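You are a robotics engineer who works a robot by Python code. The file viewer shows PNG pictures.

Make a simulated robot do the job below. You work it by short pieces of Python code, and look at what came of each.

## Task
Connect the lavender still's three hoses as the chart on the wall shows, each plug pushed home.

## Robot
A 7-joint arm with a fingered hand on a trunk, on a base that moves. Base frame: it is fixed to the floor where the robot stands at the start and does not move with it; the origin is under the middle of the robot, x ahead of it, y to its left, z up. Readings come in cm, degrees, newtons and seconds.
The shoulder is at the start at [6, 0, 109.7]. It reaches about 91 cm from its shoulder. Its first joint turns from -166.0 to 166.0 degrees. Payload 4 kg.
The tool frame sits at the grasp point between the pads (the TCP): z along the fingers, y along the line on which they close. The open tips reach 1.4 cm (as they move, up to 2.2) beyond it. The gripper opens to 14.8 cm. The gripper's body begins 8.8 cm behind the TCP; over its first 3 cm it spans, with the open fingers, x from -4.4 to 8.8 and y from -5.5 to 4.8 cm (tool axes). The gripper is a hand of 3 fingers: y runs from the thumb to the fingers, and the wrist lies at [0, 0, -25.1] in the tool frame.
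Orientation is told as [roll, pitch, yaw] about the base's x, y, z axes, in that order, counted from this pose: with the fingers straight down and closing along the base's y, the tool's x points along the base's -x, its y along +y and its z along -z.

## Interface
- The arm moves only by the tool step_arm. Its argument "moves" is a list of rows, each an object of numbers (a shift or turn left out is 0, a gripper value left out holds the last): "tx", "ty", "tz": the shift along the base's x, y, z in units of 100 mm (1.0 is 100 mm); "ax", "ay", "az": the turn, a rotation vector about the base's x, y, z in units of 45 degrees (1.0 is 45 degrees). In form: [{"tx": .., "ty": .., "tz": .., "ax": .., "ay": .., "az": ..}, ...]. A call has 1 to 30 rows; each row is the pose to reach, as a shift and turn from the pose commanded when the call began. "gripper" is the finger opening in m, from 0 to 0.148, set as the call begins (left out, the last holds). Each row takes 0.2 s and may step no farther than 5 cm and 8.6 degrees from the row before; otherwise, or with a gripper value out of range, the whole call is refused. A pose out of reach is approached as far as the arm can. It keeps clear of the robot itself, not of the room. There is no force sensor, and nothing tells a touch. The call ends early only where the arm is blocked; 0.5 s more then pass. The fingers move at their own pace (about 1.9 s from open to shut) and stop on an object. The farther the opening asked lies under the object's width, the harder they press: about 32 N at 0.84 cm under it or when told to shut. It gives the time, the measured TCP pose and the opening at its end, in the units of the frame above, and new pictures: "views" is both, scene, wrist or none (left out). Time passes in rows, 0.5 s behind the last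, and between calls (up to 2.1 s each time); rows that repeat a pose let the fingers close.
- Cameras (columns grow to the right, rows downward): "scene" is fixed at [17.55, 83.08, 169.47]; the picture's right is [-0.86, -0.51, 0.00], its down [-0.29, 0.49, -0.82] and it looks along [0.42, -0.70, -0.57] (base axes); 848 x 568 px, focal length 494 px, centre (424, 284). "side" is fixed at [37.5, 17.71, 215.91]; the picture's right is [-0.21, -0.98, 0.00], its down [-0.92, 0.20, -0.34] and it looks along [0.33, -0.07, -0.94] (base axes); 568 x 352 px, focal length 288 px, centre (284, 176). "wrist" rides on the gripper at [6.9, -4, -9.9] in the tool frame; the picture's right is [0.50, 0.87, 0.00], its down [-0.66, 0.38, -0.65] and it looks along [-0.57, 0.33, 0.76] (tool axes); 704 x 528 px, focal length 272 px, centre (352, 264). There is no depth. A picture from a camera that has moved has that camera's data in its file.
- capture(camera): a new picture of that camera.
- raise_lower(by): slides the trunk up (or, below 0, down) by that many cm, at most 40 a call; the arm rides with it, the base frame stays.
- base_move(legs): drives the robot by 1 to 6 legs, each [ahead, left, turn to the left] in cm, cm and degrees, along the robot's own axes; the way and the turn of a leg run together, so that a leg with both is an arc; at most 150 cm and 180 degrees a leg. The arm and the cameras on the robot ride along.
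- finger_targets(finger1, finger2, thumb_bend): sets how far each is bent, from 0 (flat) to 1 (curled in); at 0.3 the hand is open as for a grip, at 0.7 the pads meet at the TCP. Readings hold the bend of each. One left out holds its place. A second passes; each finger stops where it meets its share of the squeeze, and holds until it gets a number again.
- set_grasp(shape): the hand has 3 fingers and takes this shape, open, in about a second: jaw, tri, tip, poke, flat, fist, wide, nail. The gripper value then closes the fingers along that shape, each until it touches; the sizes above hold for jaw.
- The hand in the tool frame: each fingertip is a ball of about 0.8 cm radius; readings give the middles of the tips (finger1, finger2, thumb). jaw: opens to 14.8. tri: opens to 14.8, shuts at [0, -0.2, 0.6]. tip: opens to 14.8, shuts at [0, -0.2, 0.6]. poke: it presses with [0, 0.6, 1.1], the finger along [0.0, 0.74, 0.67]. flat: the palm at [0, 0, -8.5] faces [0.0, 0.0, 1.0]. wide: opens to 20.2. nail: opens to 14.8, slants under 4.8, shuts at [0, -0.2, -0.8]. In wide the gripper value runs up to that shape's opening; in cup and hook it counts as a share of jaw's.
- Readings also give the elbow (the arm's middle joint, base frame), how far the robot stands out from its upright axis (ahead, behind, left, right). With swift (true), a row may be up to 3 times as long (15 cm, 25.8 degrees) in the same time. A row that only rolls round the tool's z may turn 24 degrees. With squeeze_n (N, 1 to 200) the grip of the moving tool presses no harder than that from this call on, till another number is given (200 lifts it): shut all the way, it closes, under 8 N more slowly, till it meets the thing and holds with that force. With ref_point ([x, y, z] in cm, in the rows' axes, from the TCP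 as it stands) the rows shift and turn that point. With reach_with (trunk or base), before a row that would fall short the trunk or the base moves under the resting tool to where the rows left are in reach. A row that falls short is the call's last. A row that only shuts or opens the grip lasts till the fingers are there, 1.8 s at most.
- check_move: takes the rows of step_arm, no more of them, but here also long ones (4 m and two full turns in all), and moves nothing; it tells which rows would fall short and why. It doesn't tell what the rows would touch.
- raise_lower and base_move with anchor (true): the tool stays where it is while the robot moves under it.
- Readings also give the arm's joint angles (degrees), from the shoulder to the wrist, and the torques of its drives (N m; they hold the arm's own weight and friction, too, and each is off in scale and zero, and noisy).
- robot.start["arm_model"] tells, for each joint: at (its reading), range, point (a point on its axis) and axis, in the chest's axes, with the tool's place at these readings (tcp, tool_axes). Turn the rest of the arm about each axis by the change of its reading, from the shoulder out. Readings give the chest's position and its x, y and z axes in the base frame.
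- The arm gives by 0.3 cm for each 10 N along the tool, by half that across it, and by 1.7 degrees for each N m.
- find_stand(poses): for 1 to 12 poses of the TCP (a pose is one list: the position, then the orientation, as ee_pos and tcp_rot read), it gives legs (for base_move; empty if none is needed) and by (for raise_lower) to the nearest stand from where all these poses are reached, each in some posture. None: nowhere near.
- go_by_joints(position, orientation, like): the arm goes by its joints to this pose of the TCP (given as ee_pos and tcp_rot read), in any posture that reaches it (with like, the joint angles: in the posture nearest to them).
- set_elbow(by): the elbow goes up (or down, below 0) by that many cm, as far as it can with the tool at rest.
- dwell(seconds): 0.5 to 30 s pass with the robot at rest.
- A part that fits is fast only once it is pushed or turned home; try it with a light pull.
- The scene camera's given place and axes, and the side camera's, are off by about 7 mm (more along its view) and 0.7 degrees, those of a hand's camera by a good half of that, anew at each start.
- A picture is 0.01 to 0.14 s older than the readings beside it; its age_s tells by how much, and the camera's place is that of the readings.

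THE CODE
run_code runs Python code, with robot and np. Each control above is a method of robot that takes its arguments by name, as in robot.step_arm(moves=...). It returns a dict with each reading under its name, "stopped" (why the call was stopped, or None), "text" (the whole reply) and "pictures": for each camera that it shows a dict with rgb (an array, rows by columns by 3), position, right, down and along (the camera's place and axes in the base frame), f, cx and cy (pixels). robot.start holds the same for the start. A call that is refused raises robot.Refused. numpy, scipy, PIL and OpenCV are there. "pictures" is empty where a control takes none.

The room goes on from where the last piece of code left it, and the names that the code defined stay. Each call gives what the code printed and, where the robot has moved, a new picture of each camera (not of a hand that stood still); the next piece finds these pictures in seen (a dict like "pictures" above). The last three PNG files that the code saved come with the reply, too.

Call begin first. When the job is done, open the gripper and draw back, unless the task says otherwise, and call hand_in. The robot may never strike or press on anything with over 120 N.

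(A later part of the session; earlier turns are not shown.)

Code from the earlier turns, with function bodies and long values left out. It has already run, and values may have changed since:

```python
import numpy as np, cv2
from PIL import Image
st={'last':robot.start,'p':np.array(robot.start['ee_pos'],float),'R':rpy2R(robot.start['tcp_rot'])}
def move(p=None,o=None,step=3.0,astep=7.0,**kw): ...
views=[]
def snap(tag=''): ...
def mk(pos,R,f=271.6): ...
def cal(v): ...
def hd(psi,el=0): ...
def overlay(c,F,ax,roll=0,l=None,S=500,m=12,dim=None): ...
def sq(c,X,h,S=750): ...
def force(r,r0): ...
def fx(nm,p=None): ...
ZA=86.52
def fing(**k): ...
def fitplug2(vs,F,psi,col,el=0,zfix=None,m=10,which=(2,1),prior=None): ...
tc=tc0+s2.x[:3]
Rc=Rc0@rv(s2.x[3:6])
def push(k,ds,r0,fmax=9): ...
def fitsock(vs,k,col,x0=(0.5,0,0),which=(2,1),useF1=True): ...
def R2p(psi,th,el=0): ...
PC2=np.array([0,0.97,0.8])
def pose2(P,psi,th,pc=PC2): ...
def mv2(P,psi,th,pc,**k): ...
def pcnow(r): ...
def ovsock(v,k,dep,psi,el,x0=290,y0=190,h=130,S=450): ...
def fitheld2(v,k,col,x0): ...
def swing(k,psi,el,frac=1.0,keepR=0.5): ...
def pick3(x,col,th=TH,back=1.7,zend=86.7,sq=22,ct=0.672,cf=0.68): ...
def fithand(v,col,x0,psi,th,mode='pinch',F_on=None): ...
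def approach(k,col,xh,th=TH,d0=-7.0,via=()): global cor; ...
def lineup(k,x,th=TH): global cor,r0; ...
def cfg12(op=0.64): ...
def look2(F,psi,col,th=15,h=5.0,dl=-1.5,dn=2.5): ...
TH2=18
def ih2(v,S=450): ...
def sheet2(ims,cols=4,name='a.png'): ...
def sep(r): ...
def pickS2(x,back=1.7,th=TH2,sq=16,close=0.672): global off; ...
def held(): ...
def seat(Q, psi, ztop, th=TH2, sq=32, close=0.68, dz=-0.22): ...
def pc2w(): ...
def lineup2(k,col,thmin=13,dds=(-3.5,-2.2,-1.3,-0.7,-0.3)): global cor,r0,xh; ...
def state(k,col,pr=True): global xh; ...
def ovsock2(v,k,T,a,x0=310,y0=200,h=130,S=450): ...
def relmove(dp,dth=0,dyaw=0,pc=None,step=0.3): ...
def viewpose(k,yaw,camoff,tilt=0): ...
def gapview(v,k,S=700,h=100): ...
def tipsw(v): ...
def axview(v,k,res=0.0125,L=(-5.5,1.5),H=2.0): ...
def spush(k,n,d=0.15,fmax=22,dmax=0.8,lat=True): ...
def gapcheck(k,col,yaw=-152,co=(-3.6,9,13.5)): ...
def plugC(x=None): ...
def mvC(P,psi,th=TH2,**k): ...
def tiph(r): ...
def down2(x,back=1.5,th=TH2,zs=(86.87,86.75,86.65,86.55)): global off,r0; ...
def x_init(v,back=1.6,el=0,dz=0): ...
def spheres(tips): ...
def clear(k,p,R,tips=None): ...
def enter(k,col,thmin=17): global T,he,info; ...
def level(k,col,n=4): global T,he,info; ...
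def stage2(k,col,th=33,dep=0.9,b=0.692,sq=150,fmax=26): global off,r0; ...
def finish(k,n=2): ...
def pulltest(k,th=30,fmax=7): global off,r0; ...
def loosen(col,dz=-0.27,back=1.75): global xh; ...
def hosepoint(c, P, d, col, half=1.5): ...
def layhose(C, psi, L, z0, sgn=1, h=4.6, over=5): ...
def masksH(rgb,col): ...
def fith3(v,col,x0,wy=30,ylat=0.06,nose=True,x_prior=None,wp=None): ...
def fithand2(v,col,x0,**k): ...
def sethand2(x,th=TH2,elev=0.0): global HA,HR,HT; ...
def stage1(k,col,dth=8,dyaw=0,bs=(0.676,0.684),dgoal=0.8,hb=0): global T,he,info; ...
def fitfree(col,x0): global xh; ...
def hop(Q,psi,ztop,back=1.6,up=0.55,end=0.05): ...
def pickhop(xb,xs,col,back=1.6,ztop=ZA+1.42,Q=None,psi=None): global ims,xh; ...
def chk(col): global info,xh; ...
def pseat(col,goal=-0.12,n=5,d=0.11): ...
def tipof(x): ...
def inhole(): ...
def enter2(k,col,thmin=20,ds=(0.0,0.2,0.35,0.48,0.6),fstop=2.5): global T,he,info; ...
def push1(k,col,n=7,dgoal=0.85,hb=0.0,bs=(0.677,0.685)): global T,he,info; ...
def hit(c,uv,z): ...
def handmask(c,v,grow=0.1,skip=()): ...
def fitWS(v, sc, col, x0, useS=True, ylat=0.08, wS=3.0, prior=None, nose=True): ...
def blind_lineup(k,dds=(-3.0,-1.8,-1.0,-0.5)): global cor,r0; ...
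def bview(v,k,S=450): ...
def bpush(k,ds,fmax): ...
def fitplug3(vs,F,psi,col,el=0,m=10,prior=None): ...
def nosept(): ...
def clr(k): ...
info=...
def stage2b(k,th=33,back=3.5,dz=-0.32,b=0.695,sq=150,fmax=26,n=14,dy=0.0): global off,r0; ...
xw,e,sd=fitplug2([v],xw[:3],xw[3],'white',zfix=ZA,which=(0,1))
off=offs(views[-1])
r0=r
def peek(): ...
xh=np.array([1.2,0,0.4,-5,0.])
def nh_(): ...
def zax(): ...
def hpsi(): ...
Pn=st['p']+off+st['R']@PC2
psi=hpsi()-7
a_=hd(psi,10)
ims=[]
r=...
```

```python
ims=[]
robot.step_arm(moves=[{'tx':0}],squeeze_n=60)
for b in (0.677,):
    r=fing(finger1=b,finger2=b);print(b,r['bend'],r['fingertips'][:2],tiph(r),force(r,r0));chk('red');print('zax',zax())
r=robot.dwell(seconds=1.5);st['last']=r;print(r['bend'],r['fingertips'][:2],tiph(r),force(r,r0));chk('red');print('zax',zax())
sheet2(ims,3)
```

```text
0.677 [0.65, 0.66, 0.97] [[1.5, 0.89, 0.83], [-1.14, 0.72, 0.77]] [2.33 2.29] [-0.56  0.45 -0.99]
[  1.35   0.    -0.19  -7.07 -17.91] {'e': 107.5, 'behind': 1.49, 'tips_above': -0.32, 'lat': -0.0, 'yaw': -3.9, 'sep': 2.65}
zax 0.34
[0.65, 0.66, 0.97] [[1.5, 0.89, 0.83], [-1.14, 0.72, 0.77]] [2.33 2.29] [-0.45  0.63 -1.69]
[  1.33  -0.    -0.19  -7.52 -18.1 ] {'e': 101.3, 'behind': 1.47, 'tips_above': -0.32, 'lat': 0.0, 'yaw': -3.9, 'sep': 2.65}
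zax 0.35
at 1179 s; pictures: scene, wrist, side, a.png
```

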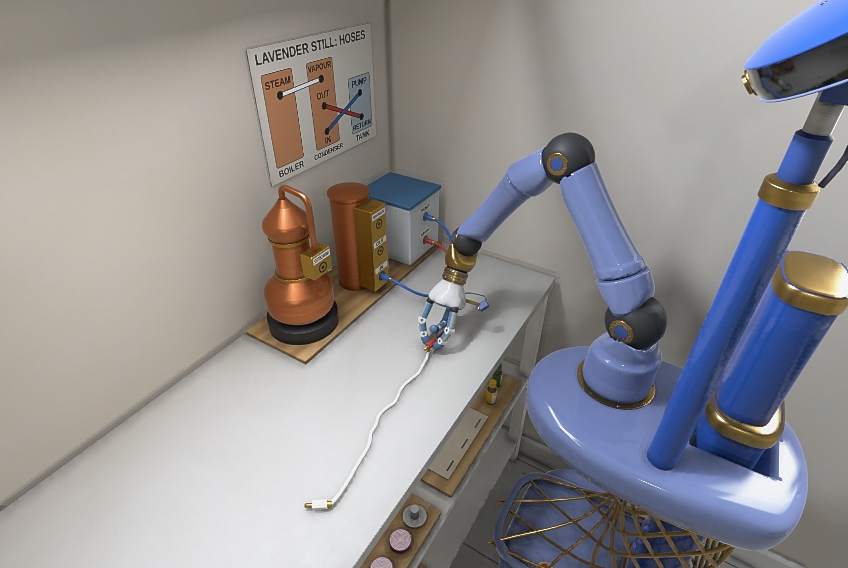

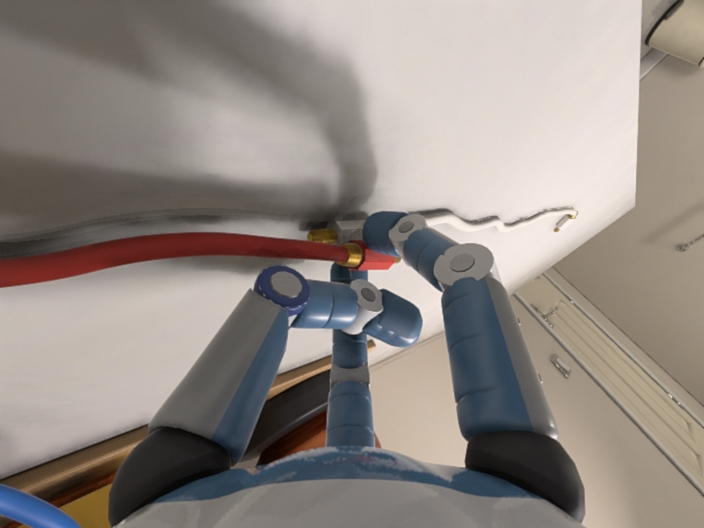

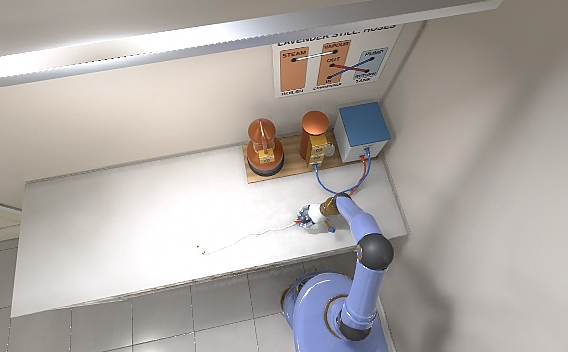

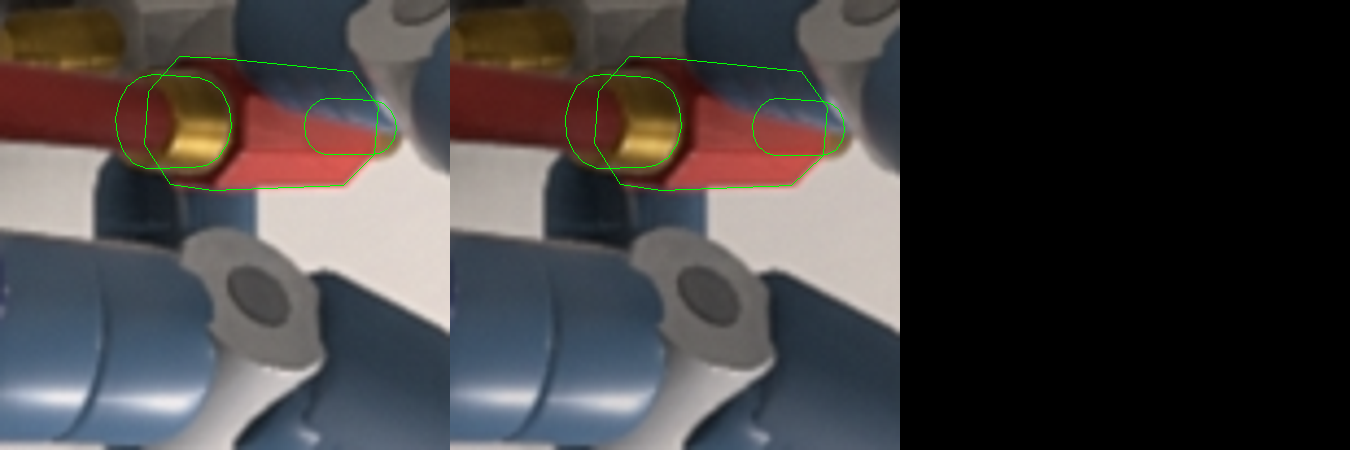

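```python
ims=[]
r=move(st['p']+[0,0,0.05]-nh_()*0.12,step=0.3)
r=fing(finger1=0.682,finger2=0.682);print(r['bend'],r['fingertips'][:2],tiph(r),force(r,r0));chk('red');print('zax',zax())
r=robot.dwell(seconds=2);st['last']=r;print(r['bend'],r['fingertips'][:2],tiph(r),force(r,r0));chk('red');print('zax',zax())
if abs(info['yaw'])<12 and abs(xh[3])<14 and info['sep']>2.4:
    r=move(st['p']+[0,0,0.4],step=0.3);r=robot.dwell(seconds=2);st['last']=r;print(r['bend'],r['fingertips'][:2]);chk('red');print('zax',zax())
sheet2(ims,3)
```

```text
[0.69, 0.67, 0.97] [[1.3, 0.09, 0.51], [-1.3, 0.52, 0.53]] [2.22 2.44] [ 0.48  0.39 -3.18]
[  1.61  -0.99  -1.07 -22.55 -25.01] {'e': 318.8, 'behind': 2.77, 'tips_above': -0.04, 'lat': -0.03, 'yaw': 9.1, 'sep': 2.64}
zax -0.18
[0.69, 0.67, 0.99] [[1.3, 0.09, 0.51], [-1.28, 0.49, 0.63]] [2.22 2.35] [ 0.1  -0.09 -1.82]
[  2.1   -1.35  -1.54 -26.07 -29.5 ] {'e': 201.2, 'behind': 3.48, 'tips_above': -0.17, 'lat': -0.03, 'yaw': 9.2, 'sep': 2.61}
zax -0.18
at 1182 s; pictures: scene, wrist, side, a.png
```

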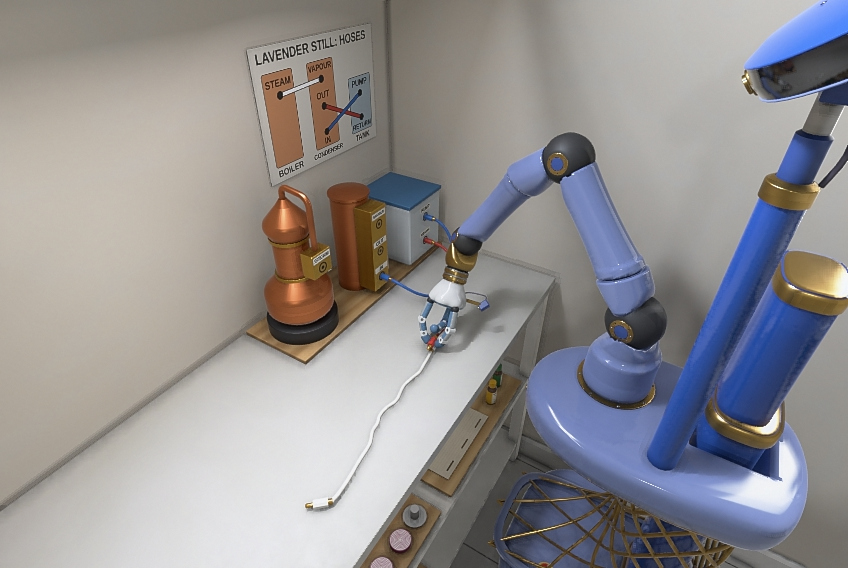

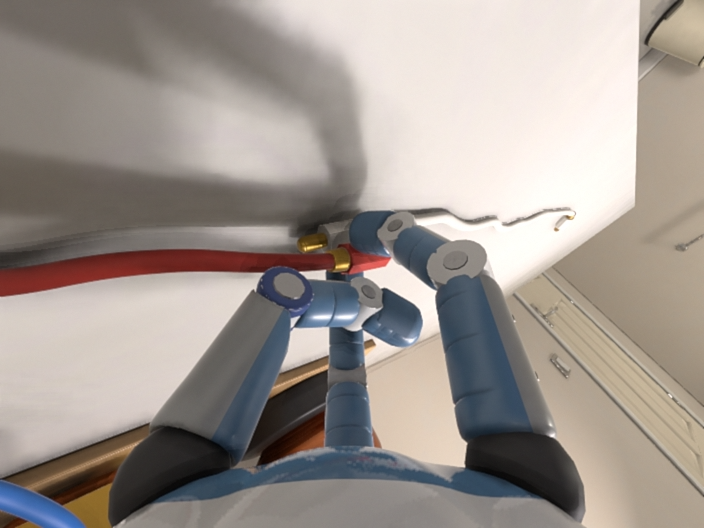

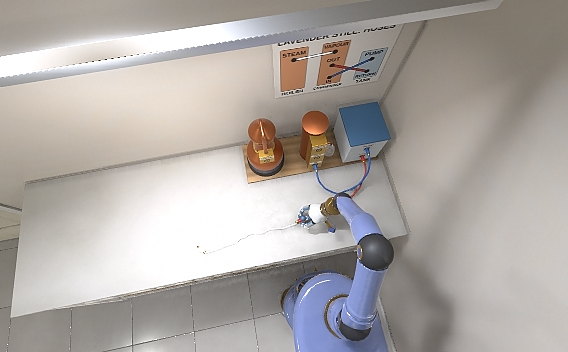

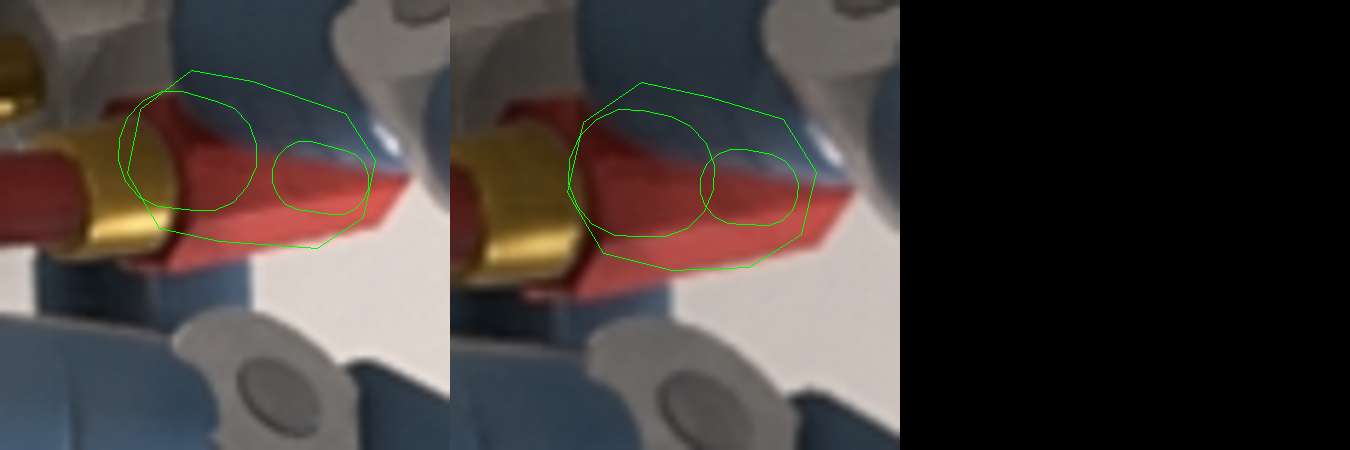

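```python
ims=[];FH=dict(wy=30,nose=False,ylat=0.08)
xh=np.array([1.1,0.1,-0.3,8,-14.]);chk('red');print('zax',zax())
r=move(st['p']+[0,0,0.4],step=0.3);r=robot.dwell(seconds=2);st['last']=r;print(r['bend'],r['fingertips'][:2]);chk('red');print('zax',zax())
sheet2(ims+[sq(fx('scene'),np.array([60,6,88.]),16,450)],3)
```

```text
[  0.91   0.05  -0.19   2.13 -19.09] {'e': 81.5, 'behind': 1.6, 'tips_above': -0.33, 'lat': -0.02, 'yaw': 9.2, 'sep': 2.61}
zax 0.23
[0.69, 0.67, 1.0] [[1.09, 0.16, 0.43], [-1.28, 0.49, 0.63]]
[  0.84  -0.01  -0.34   4.33 -22.05] {'e': 120.0, 'behind': 1.57, 'tips_above': -0.19, 'lat': -0.02, 'yaw': 9.0, 'sep': 2.4}
zax 0.12
at 1185 s; pictures: scene, wrist, side, a.png
```

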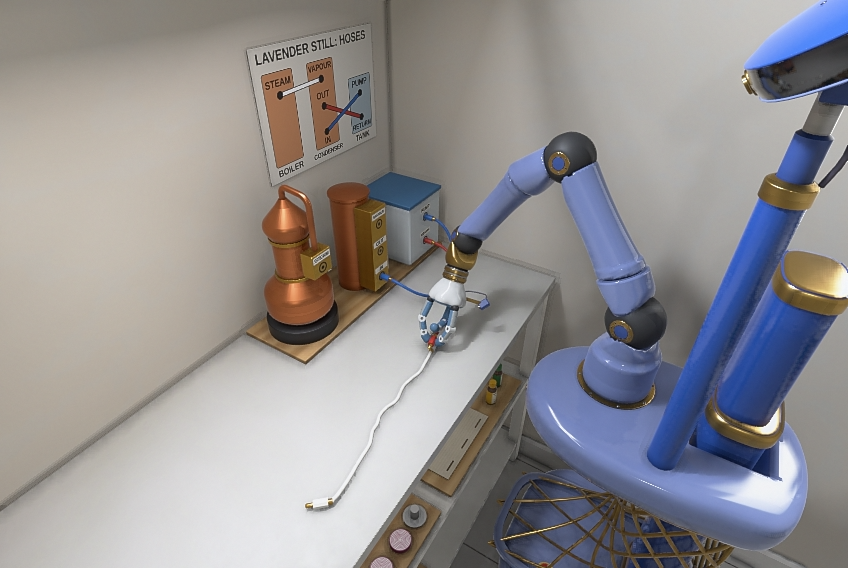

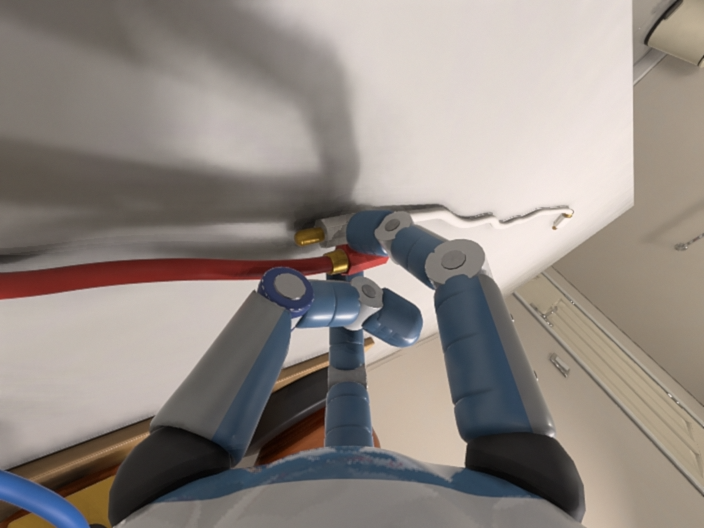

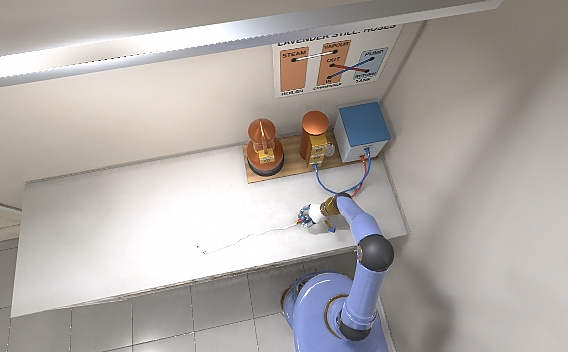

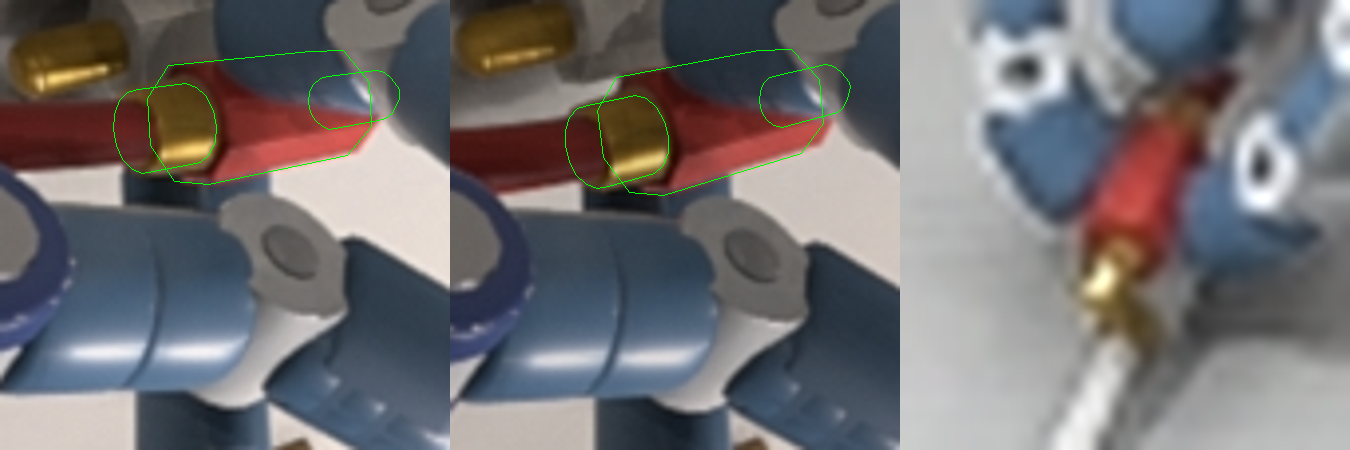

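```python
ims=[]
r=move(st['p']+[0,0,2.0],step=0.7);ok=chk('red');print(r['fingertips'][:2])
if ok:
    r=mv2((63,2,92),60,36,PC2,step=1.0,astep=4);ok=chk('red');print(r['fingertips'][:2])
if ok:
    r=mv2((67,-2,96),25,38,PC2,step=1.0,astep=4);ok=chk('red');print(r['fingertips'][:2])
if ok:
    r=mv2((73,-6,100.5),-6,38,PC2,step=1.0,astep=4);ok=chk('red');print(r['fingertips'][:2])
sheet2(ims+[sq(fx('scene'),st['p']+[1.5,0,0],16,450)],3)
```

```text
[  0.8   -0.    -0.33   4.36 -22.29] {'e': 120.0, 'behind': 1.54, 'tips_above': -0.2, 'lat': -0.02, 'yaw': 9.0, 'sep': 2.4}
[[1.09, 0.16, 0.43], [-1.28, 0.49, 0.63]]
at 1186 s; pictures: scene, wrist, side, a.png
```

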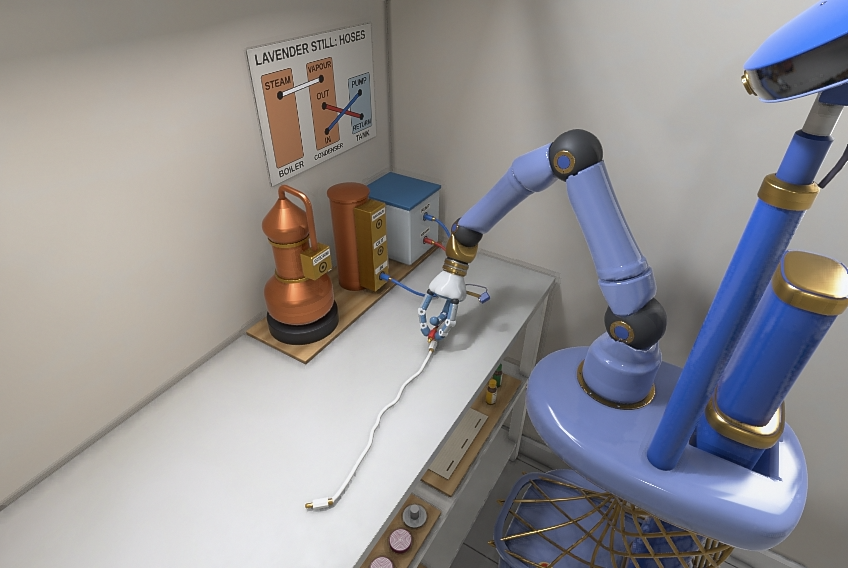

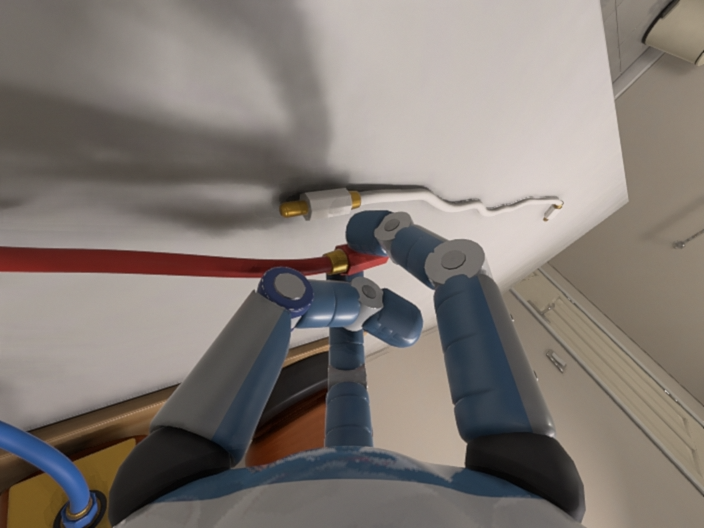

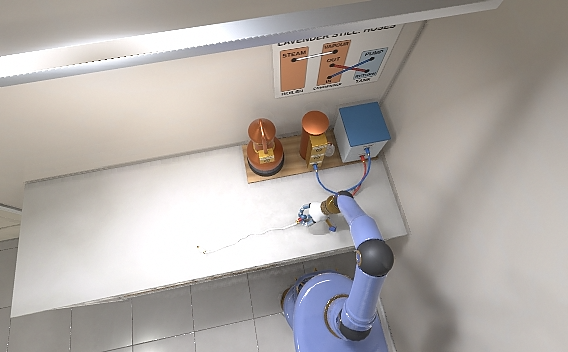

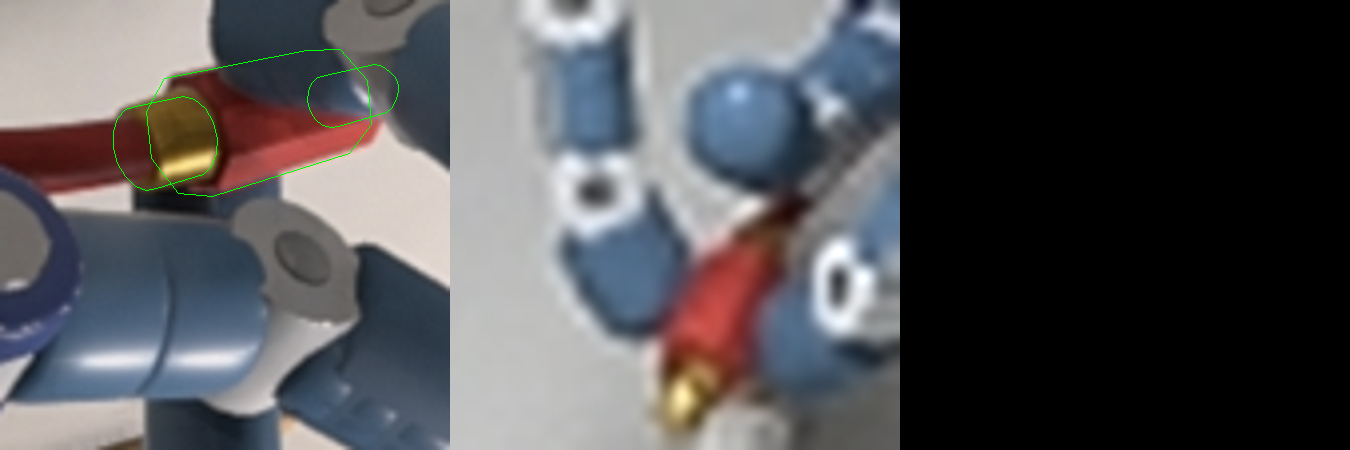

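```python
ims=[];res=[]
for (P,psi) in (((61,4,91),105),((62,3,91.5),80)):
    r=mv2(P,psi,36,PC2,step=1.0,astep=4);v=snap();sc=fx('scene')
    x,inf,sd=fitWS(v,sc,'red',xh);print(x,inf,sd,r['fingertips'][:2]);res.append(x)
sheet2(ims,4)
```

```text
[  1.04   0.37  -0.31  15.83 -17.13] {'e': 118.3, 'behind': 1.87, 'tips_above': -0.26, 'lat': -0.02, 'sep': 2.41} [0.03 0.03 0.04 0.84 0.91] [[1.07, -0.02, 0.53], [-1.28, 0.49, 0.63]]
[  1.04   0.4   -0.31  17.32 -16.53] {'e': 106.9, 'behind': 1.88, 'tips_above': -0.25, 'lat': -0.04, 'sep': 2.41} [0.03 0.04 0.04 0.98 1.02] [[1.07, -0.02, 0.53], [-1.28, 0.49, 0.63]]
at 1189 s; pictures: scene, wrist, side, a.png
```

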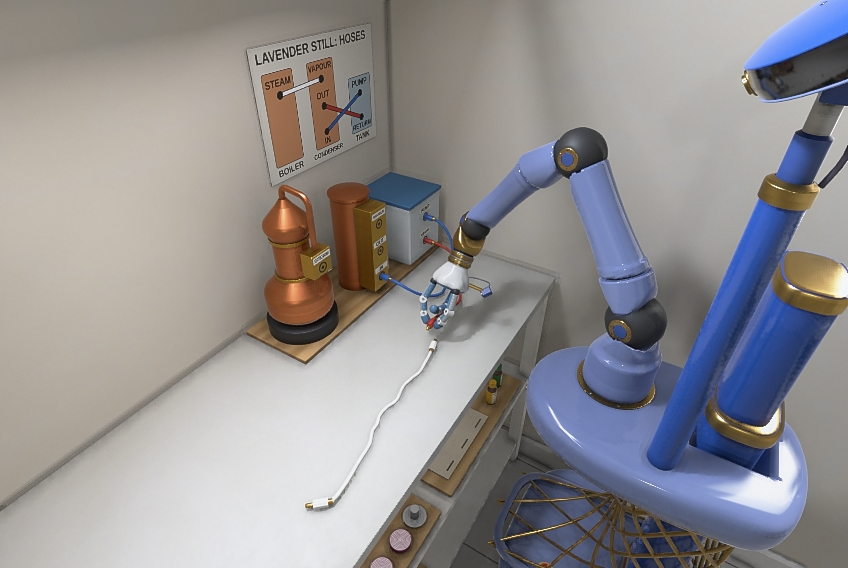

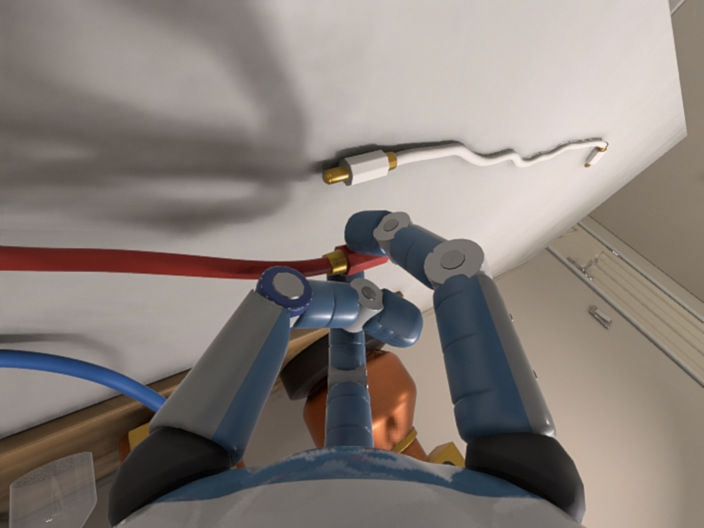

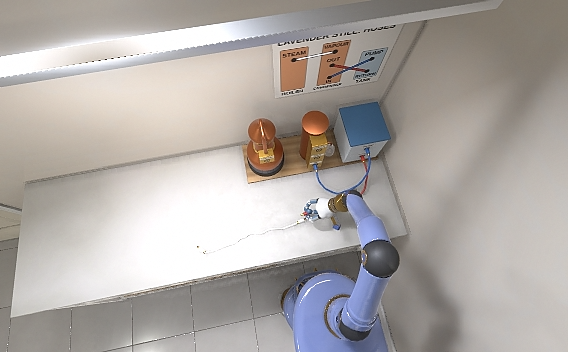

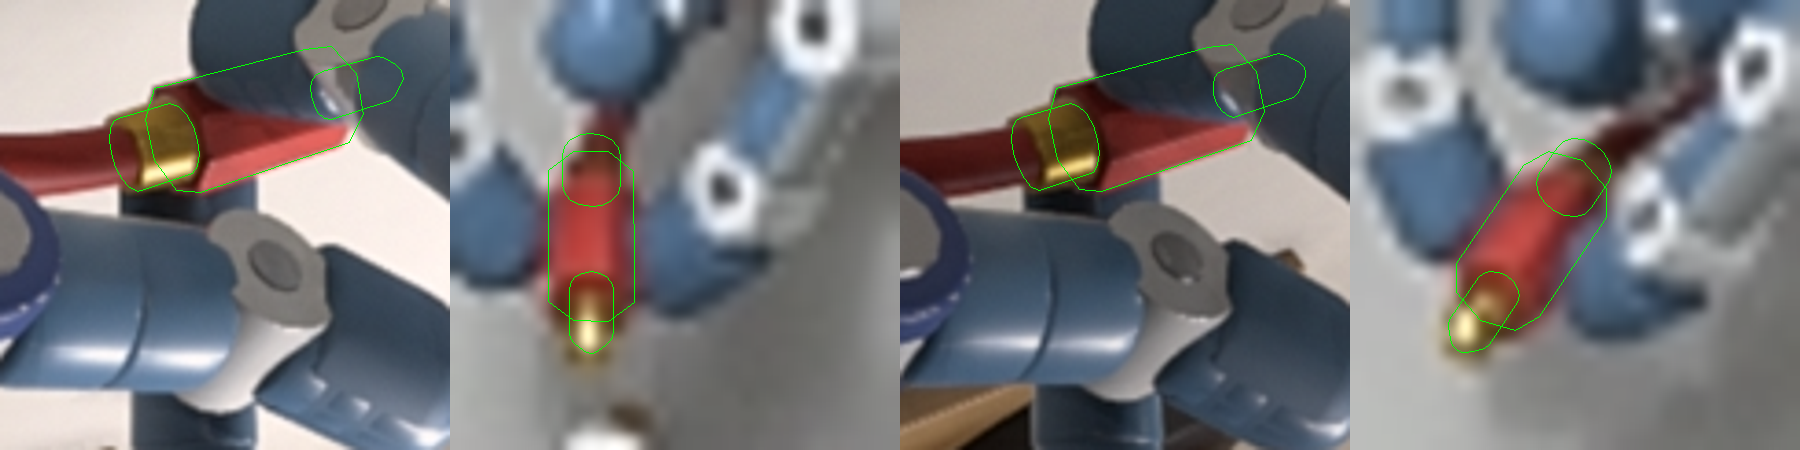

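```python
xh=np.array([1.03,0.36,-0.33,15.3,-17.3]);XP=xh.copy();WP=dict(h=4.0,ylat=0.08)
def fithand_ws(v,col,x0,**k):
    n0=len(ims)
    x,inf,sd=fitWS(v,None,col,x0,useS=False,ylat=WP['ylat'],prior=lambda x:[(x[3]-XP[3])/WP['h']*2*3])
    del ims[n0:]
    R=R2p(0,TH2);tp=-R@PC2;c=mk(tp+R@tc,R@Rc);c['rgb']=v['rgb'];T=np.array(v['tips']);dl=R@(T[0]-T[1]);inf['yaw']=round(float(np.degrees(np.arctan2(-dl[0],dl[1]))),1)
    return x,inf,c
fithand_old=fithand2;fithand2=fithand_ws
ims=[]
def okk(): chk('red');return info['sep']>2.2 and info['e']<200
ok=okk()
for P,psi in (((64,1,93),50),((68,-3,97),15),((73,-6.5,100.5),-15)):
    if ok: r=mv2(P,psi,36,PC2,step=1.0,astep=4);ok=okk();print(r['fingertips'][:2])
v=views[-1];sc=fx('scene');x,inf,sd=fitWS(v,sc,'red',xh);print(x,inf)
sheet2(ims,3)
```

```text
[  0.98   0.37  -0.25  15.68 -17.12] {'e': 27.5, 'behind': 1.8, 'tips_above': -0.29, 'lat': 0.01, 'sep': 2.41, 'yaw': 12.4}
[  0.93   0.31  -0.22  15.91 -17.39] {'e': 35.3, 'behind': 1.73, 'tips_above': -0.27, 'lat': -0.01, 'sep': 2.53, 'yaw': 18.2}
[[1.06, -0.12, 0.46], [-1.34, 0.66, 0.61]]
[  0.72   0.25  -0.27  16.02 -21.67] {'e': 52.6, 'behind': 1.62, 'tips_above': -0.2, 'lat': -0.0, 'sep': 2.48, 'yaw': 21.9}
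[[0.98, -0.2, 0.27], [-1.32, 0.67, 0.58]]
[  0.57   0.15  -0.32  15.95 -25.26] {'e': 83.8, 'behind': 1.43, 'tips_above': -0.14, 'lat': -0.01, 'sep': 2.56, 'yaw': 30.0}
[[0.91, -0.3, 0.25], [-1.31, 0.93, 0.61]]
[  0.65   0.95  -0.07  39.23 -11.89] {'e': 119.7, 'behind': 1.81, 'tips_above': -0.16, 'lat': 0.03, 'sep': 2.56}
at 1196 s; pictures: scene, wrist, side, a.png
```

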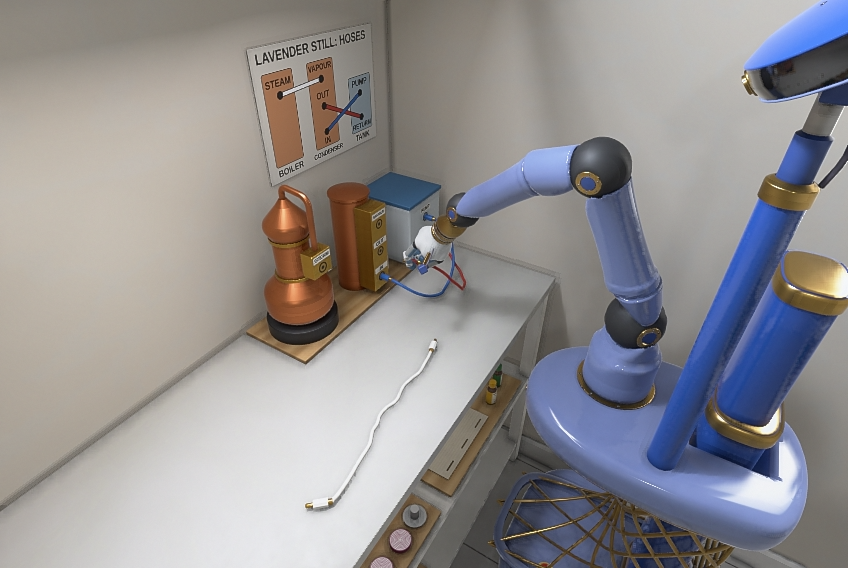

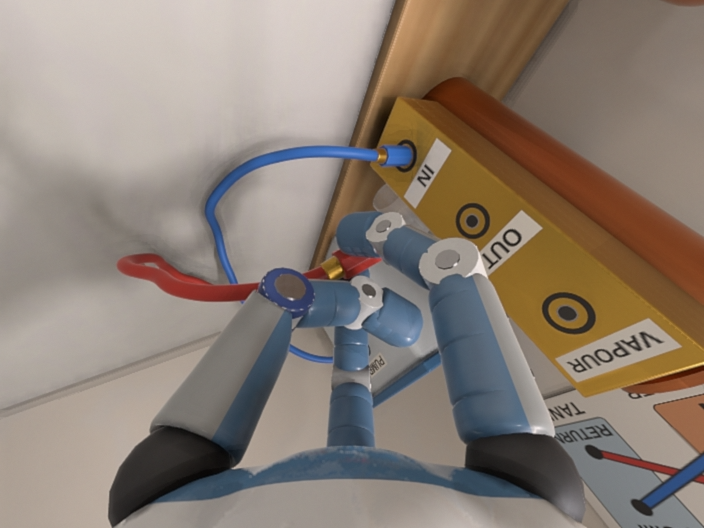

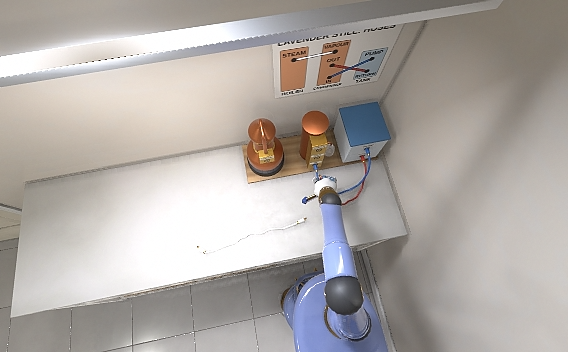

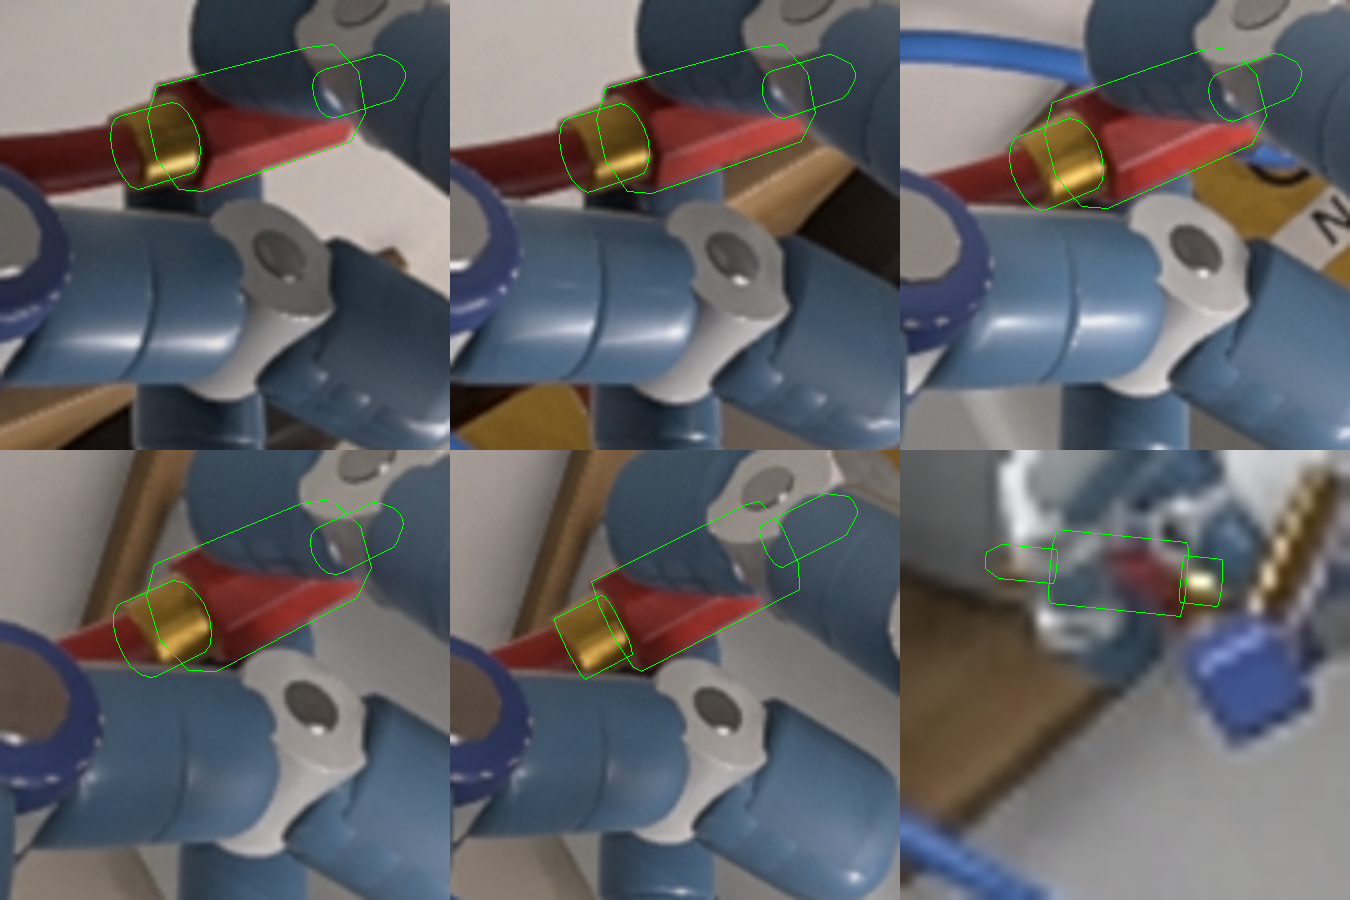

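```python
ims=[];WP['h']=40.;XP[3]=33
xh=np.array([0.65,0.85,-0.1,35,-13.])
ok=okk();print(st['last']['fingertips'],st['last']['bend'])
r=mv2((71,-2,94),-12,33,PC2,step=1.0,astep=4);ok=okk();print(r['fingertips'],r['bend'])
r=robot.dwell(seconds=3);st['last']=r;ok=okk();print(r['fingertips'],r['bend'])
v=views[-1];sc=fx('scene');x,inf,sd=fitWS(v,sc,'red',xh);print(x,inf)
sheet2(ims,3)
```

```text
[  0.69   0.89  -0.06  38.05 -11.74] {'e': 27.6, 'behind': 1.8, 'tips_above': -0.16, 'lat': 0.01, 'sep': 2.56, 'yaw': 30.0}
[[0.91, -0.3, 0.25], [-1.31, 0.93, 0.61], [0.01, 2.67, -3.17]] [0.71, 0.66, 1.0]
[  0.52   1.06  -0.06  47.55 -11.48] {'e': 29.1, 'behind': 1.88, 'tips_above': -0.13, 'lat': -0.0, 'sep': 2.65, 'yaw': 36.5}
[[0.77, -0.46, 0.16], [-1.36, 1.05, 0.62], [0.01, 2.67, -3.17]] [0.72, 0.65, 1.0]
[  0.51   1.06  -0.07  48.   -11.59] {'e': 31.4, 'behind': 1.87, 'tips_above': -0.13, 'lat': -0.01, 'sep': 2.65, 'yaw': 36.5}
[[0.77, -0.46, 0.16], [-1.36, 1.05, 0.62], [0.01, 2.67, -3.17]] [0.72, 0.65, 1.0]
[  0.44   1.15  -0.07  50.27 -11.61] {'e': 88.3, 'behind': 1.89, 'tips_above': -0.12, 'lat': 0.02, 'sep': 2.65}
at 1201 s; pictures: scene, wrist, side, a.png
```

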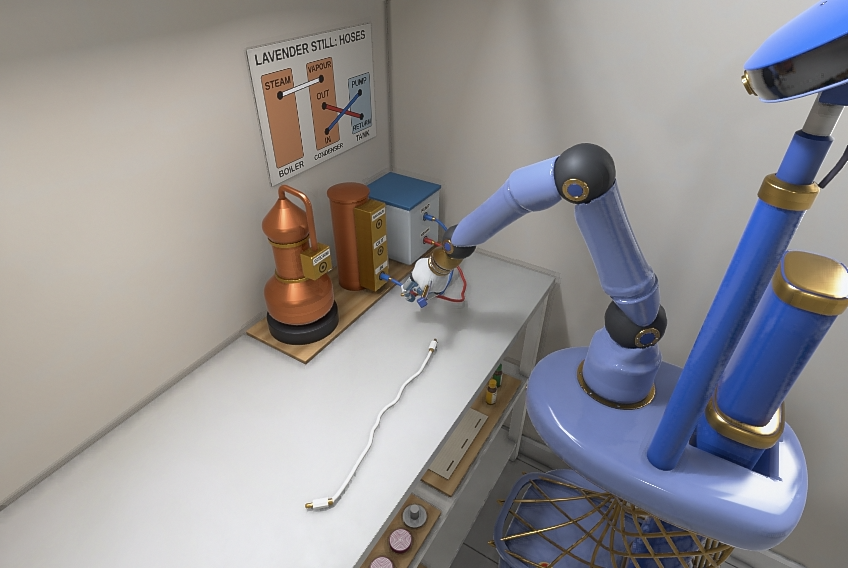

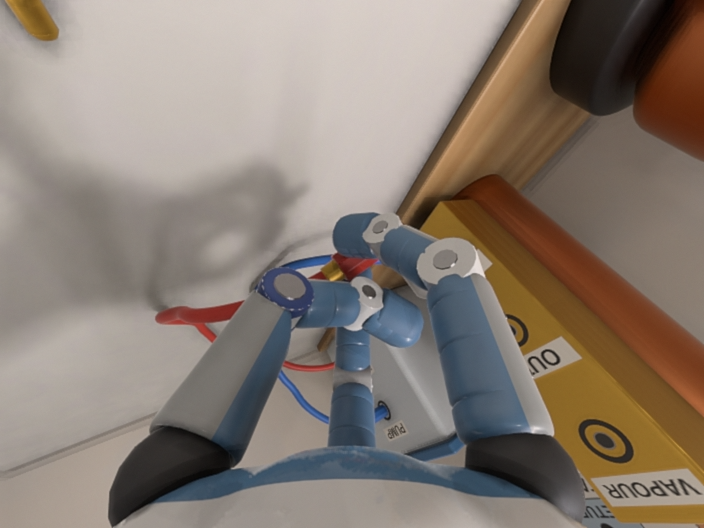

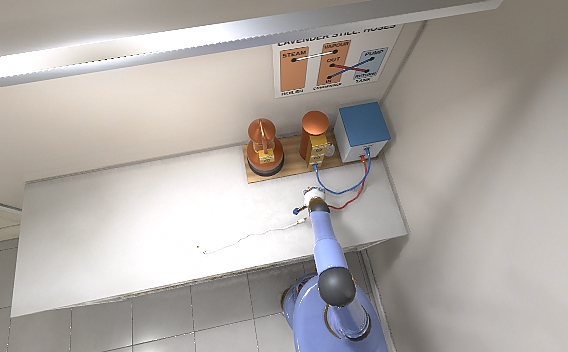

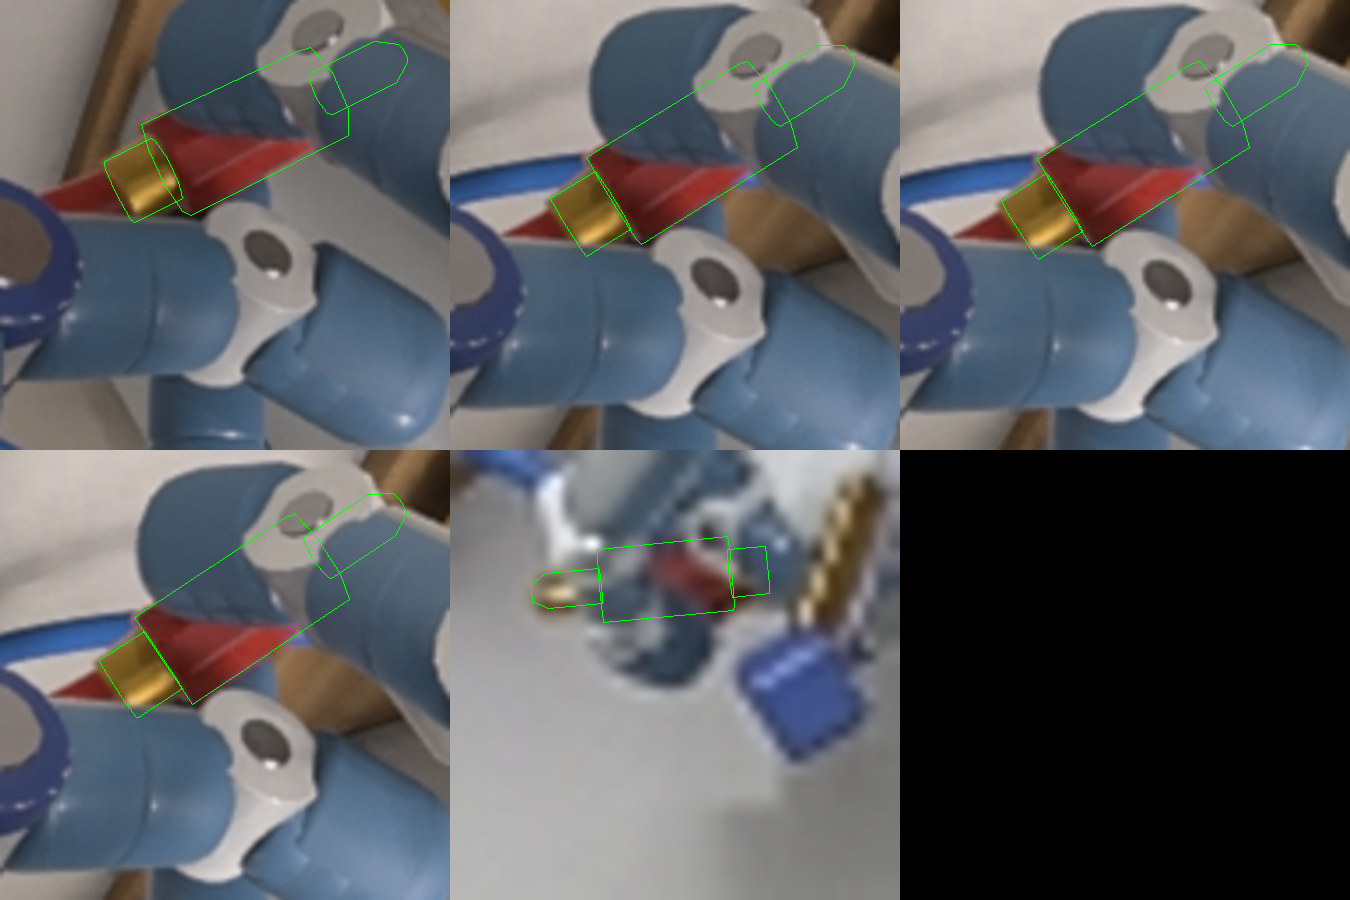

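```python
ims=[];XP[3]=48
r=mvC((67,2,91),65,th=34,step=1.0,astep=4);ok=okk()
r=mvC((64.4,5.9,88.6),92,th=34,step=1.0,astep=4);ok=okk();r0=r;print(tiph(r))
for z in (87.7,87.35,87.15,87.0,86.85):
    r=mvC((64.4,5.9,z),92,th=34,step=0.5);F=force(r,r0);print(z,tiph(r),F)
    if F[2]<-2.5 or tiph(r).min()<1.3: break
r=fing(finger1=0.625,finger2=0.625,thumb_bend=0.96);print(r['fingertips'],tiph(r),force(r,r0))
r=move(st['p']+[0,0,3],step=1)
xr,v=look2((64.4,7.2,ZA),90,'red',h=5.0)
xw,e,sd=fitplug2([v],xw[:3],xw[3],'white',zfix=ZA,which=(0,1));print(xw,e)
c=cal(v);Image.fromarray(np.hstack([overlay(c,xr[:3],hd(xr[3],xr[4]),m=25,S=600),overlay(c,xw[:3],hd(xw[3],xw[4]),m=25,S=600)])).save('a.png')
```

```text
[ 0.28  1.27  0.06 57.51 -8.65] {'e': 53.4, 'behind': 1.85, 'tips_above': -0.16, 'lat': -0.02, 'sep': 2.46, 'yaw': 42.5}
[ 0.01  1.53  0.3  66.89 -1.65] {'e': 74.9, 'behind': 1.95, 'tips_above': -0.17, 'lat': -0.03, 'sep': 2.56, 'yaw': 43.9}
[2.34 2.71]
87.7 [1.28 1.85] [-2.7  -1.74  3.02]
[[1.95, 1.1, 0.63], [-2.02, 1.16, 0.58], [0.01, 2.67, -3.17]] [1.8  1.88] [-1.61 -0.95  1.79]
look [65.38  7.25 86.52 67.09 -0.08] 112
[ 60.32   3.96  86.52 -74.96  -0.3 ] 16.981750330104013
at 1210 s; pictures: scene, wrist, side, a.png
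```

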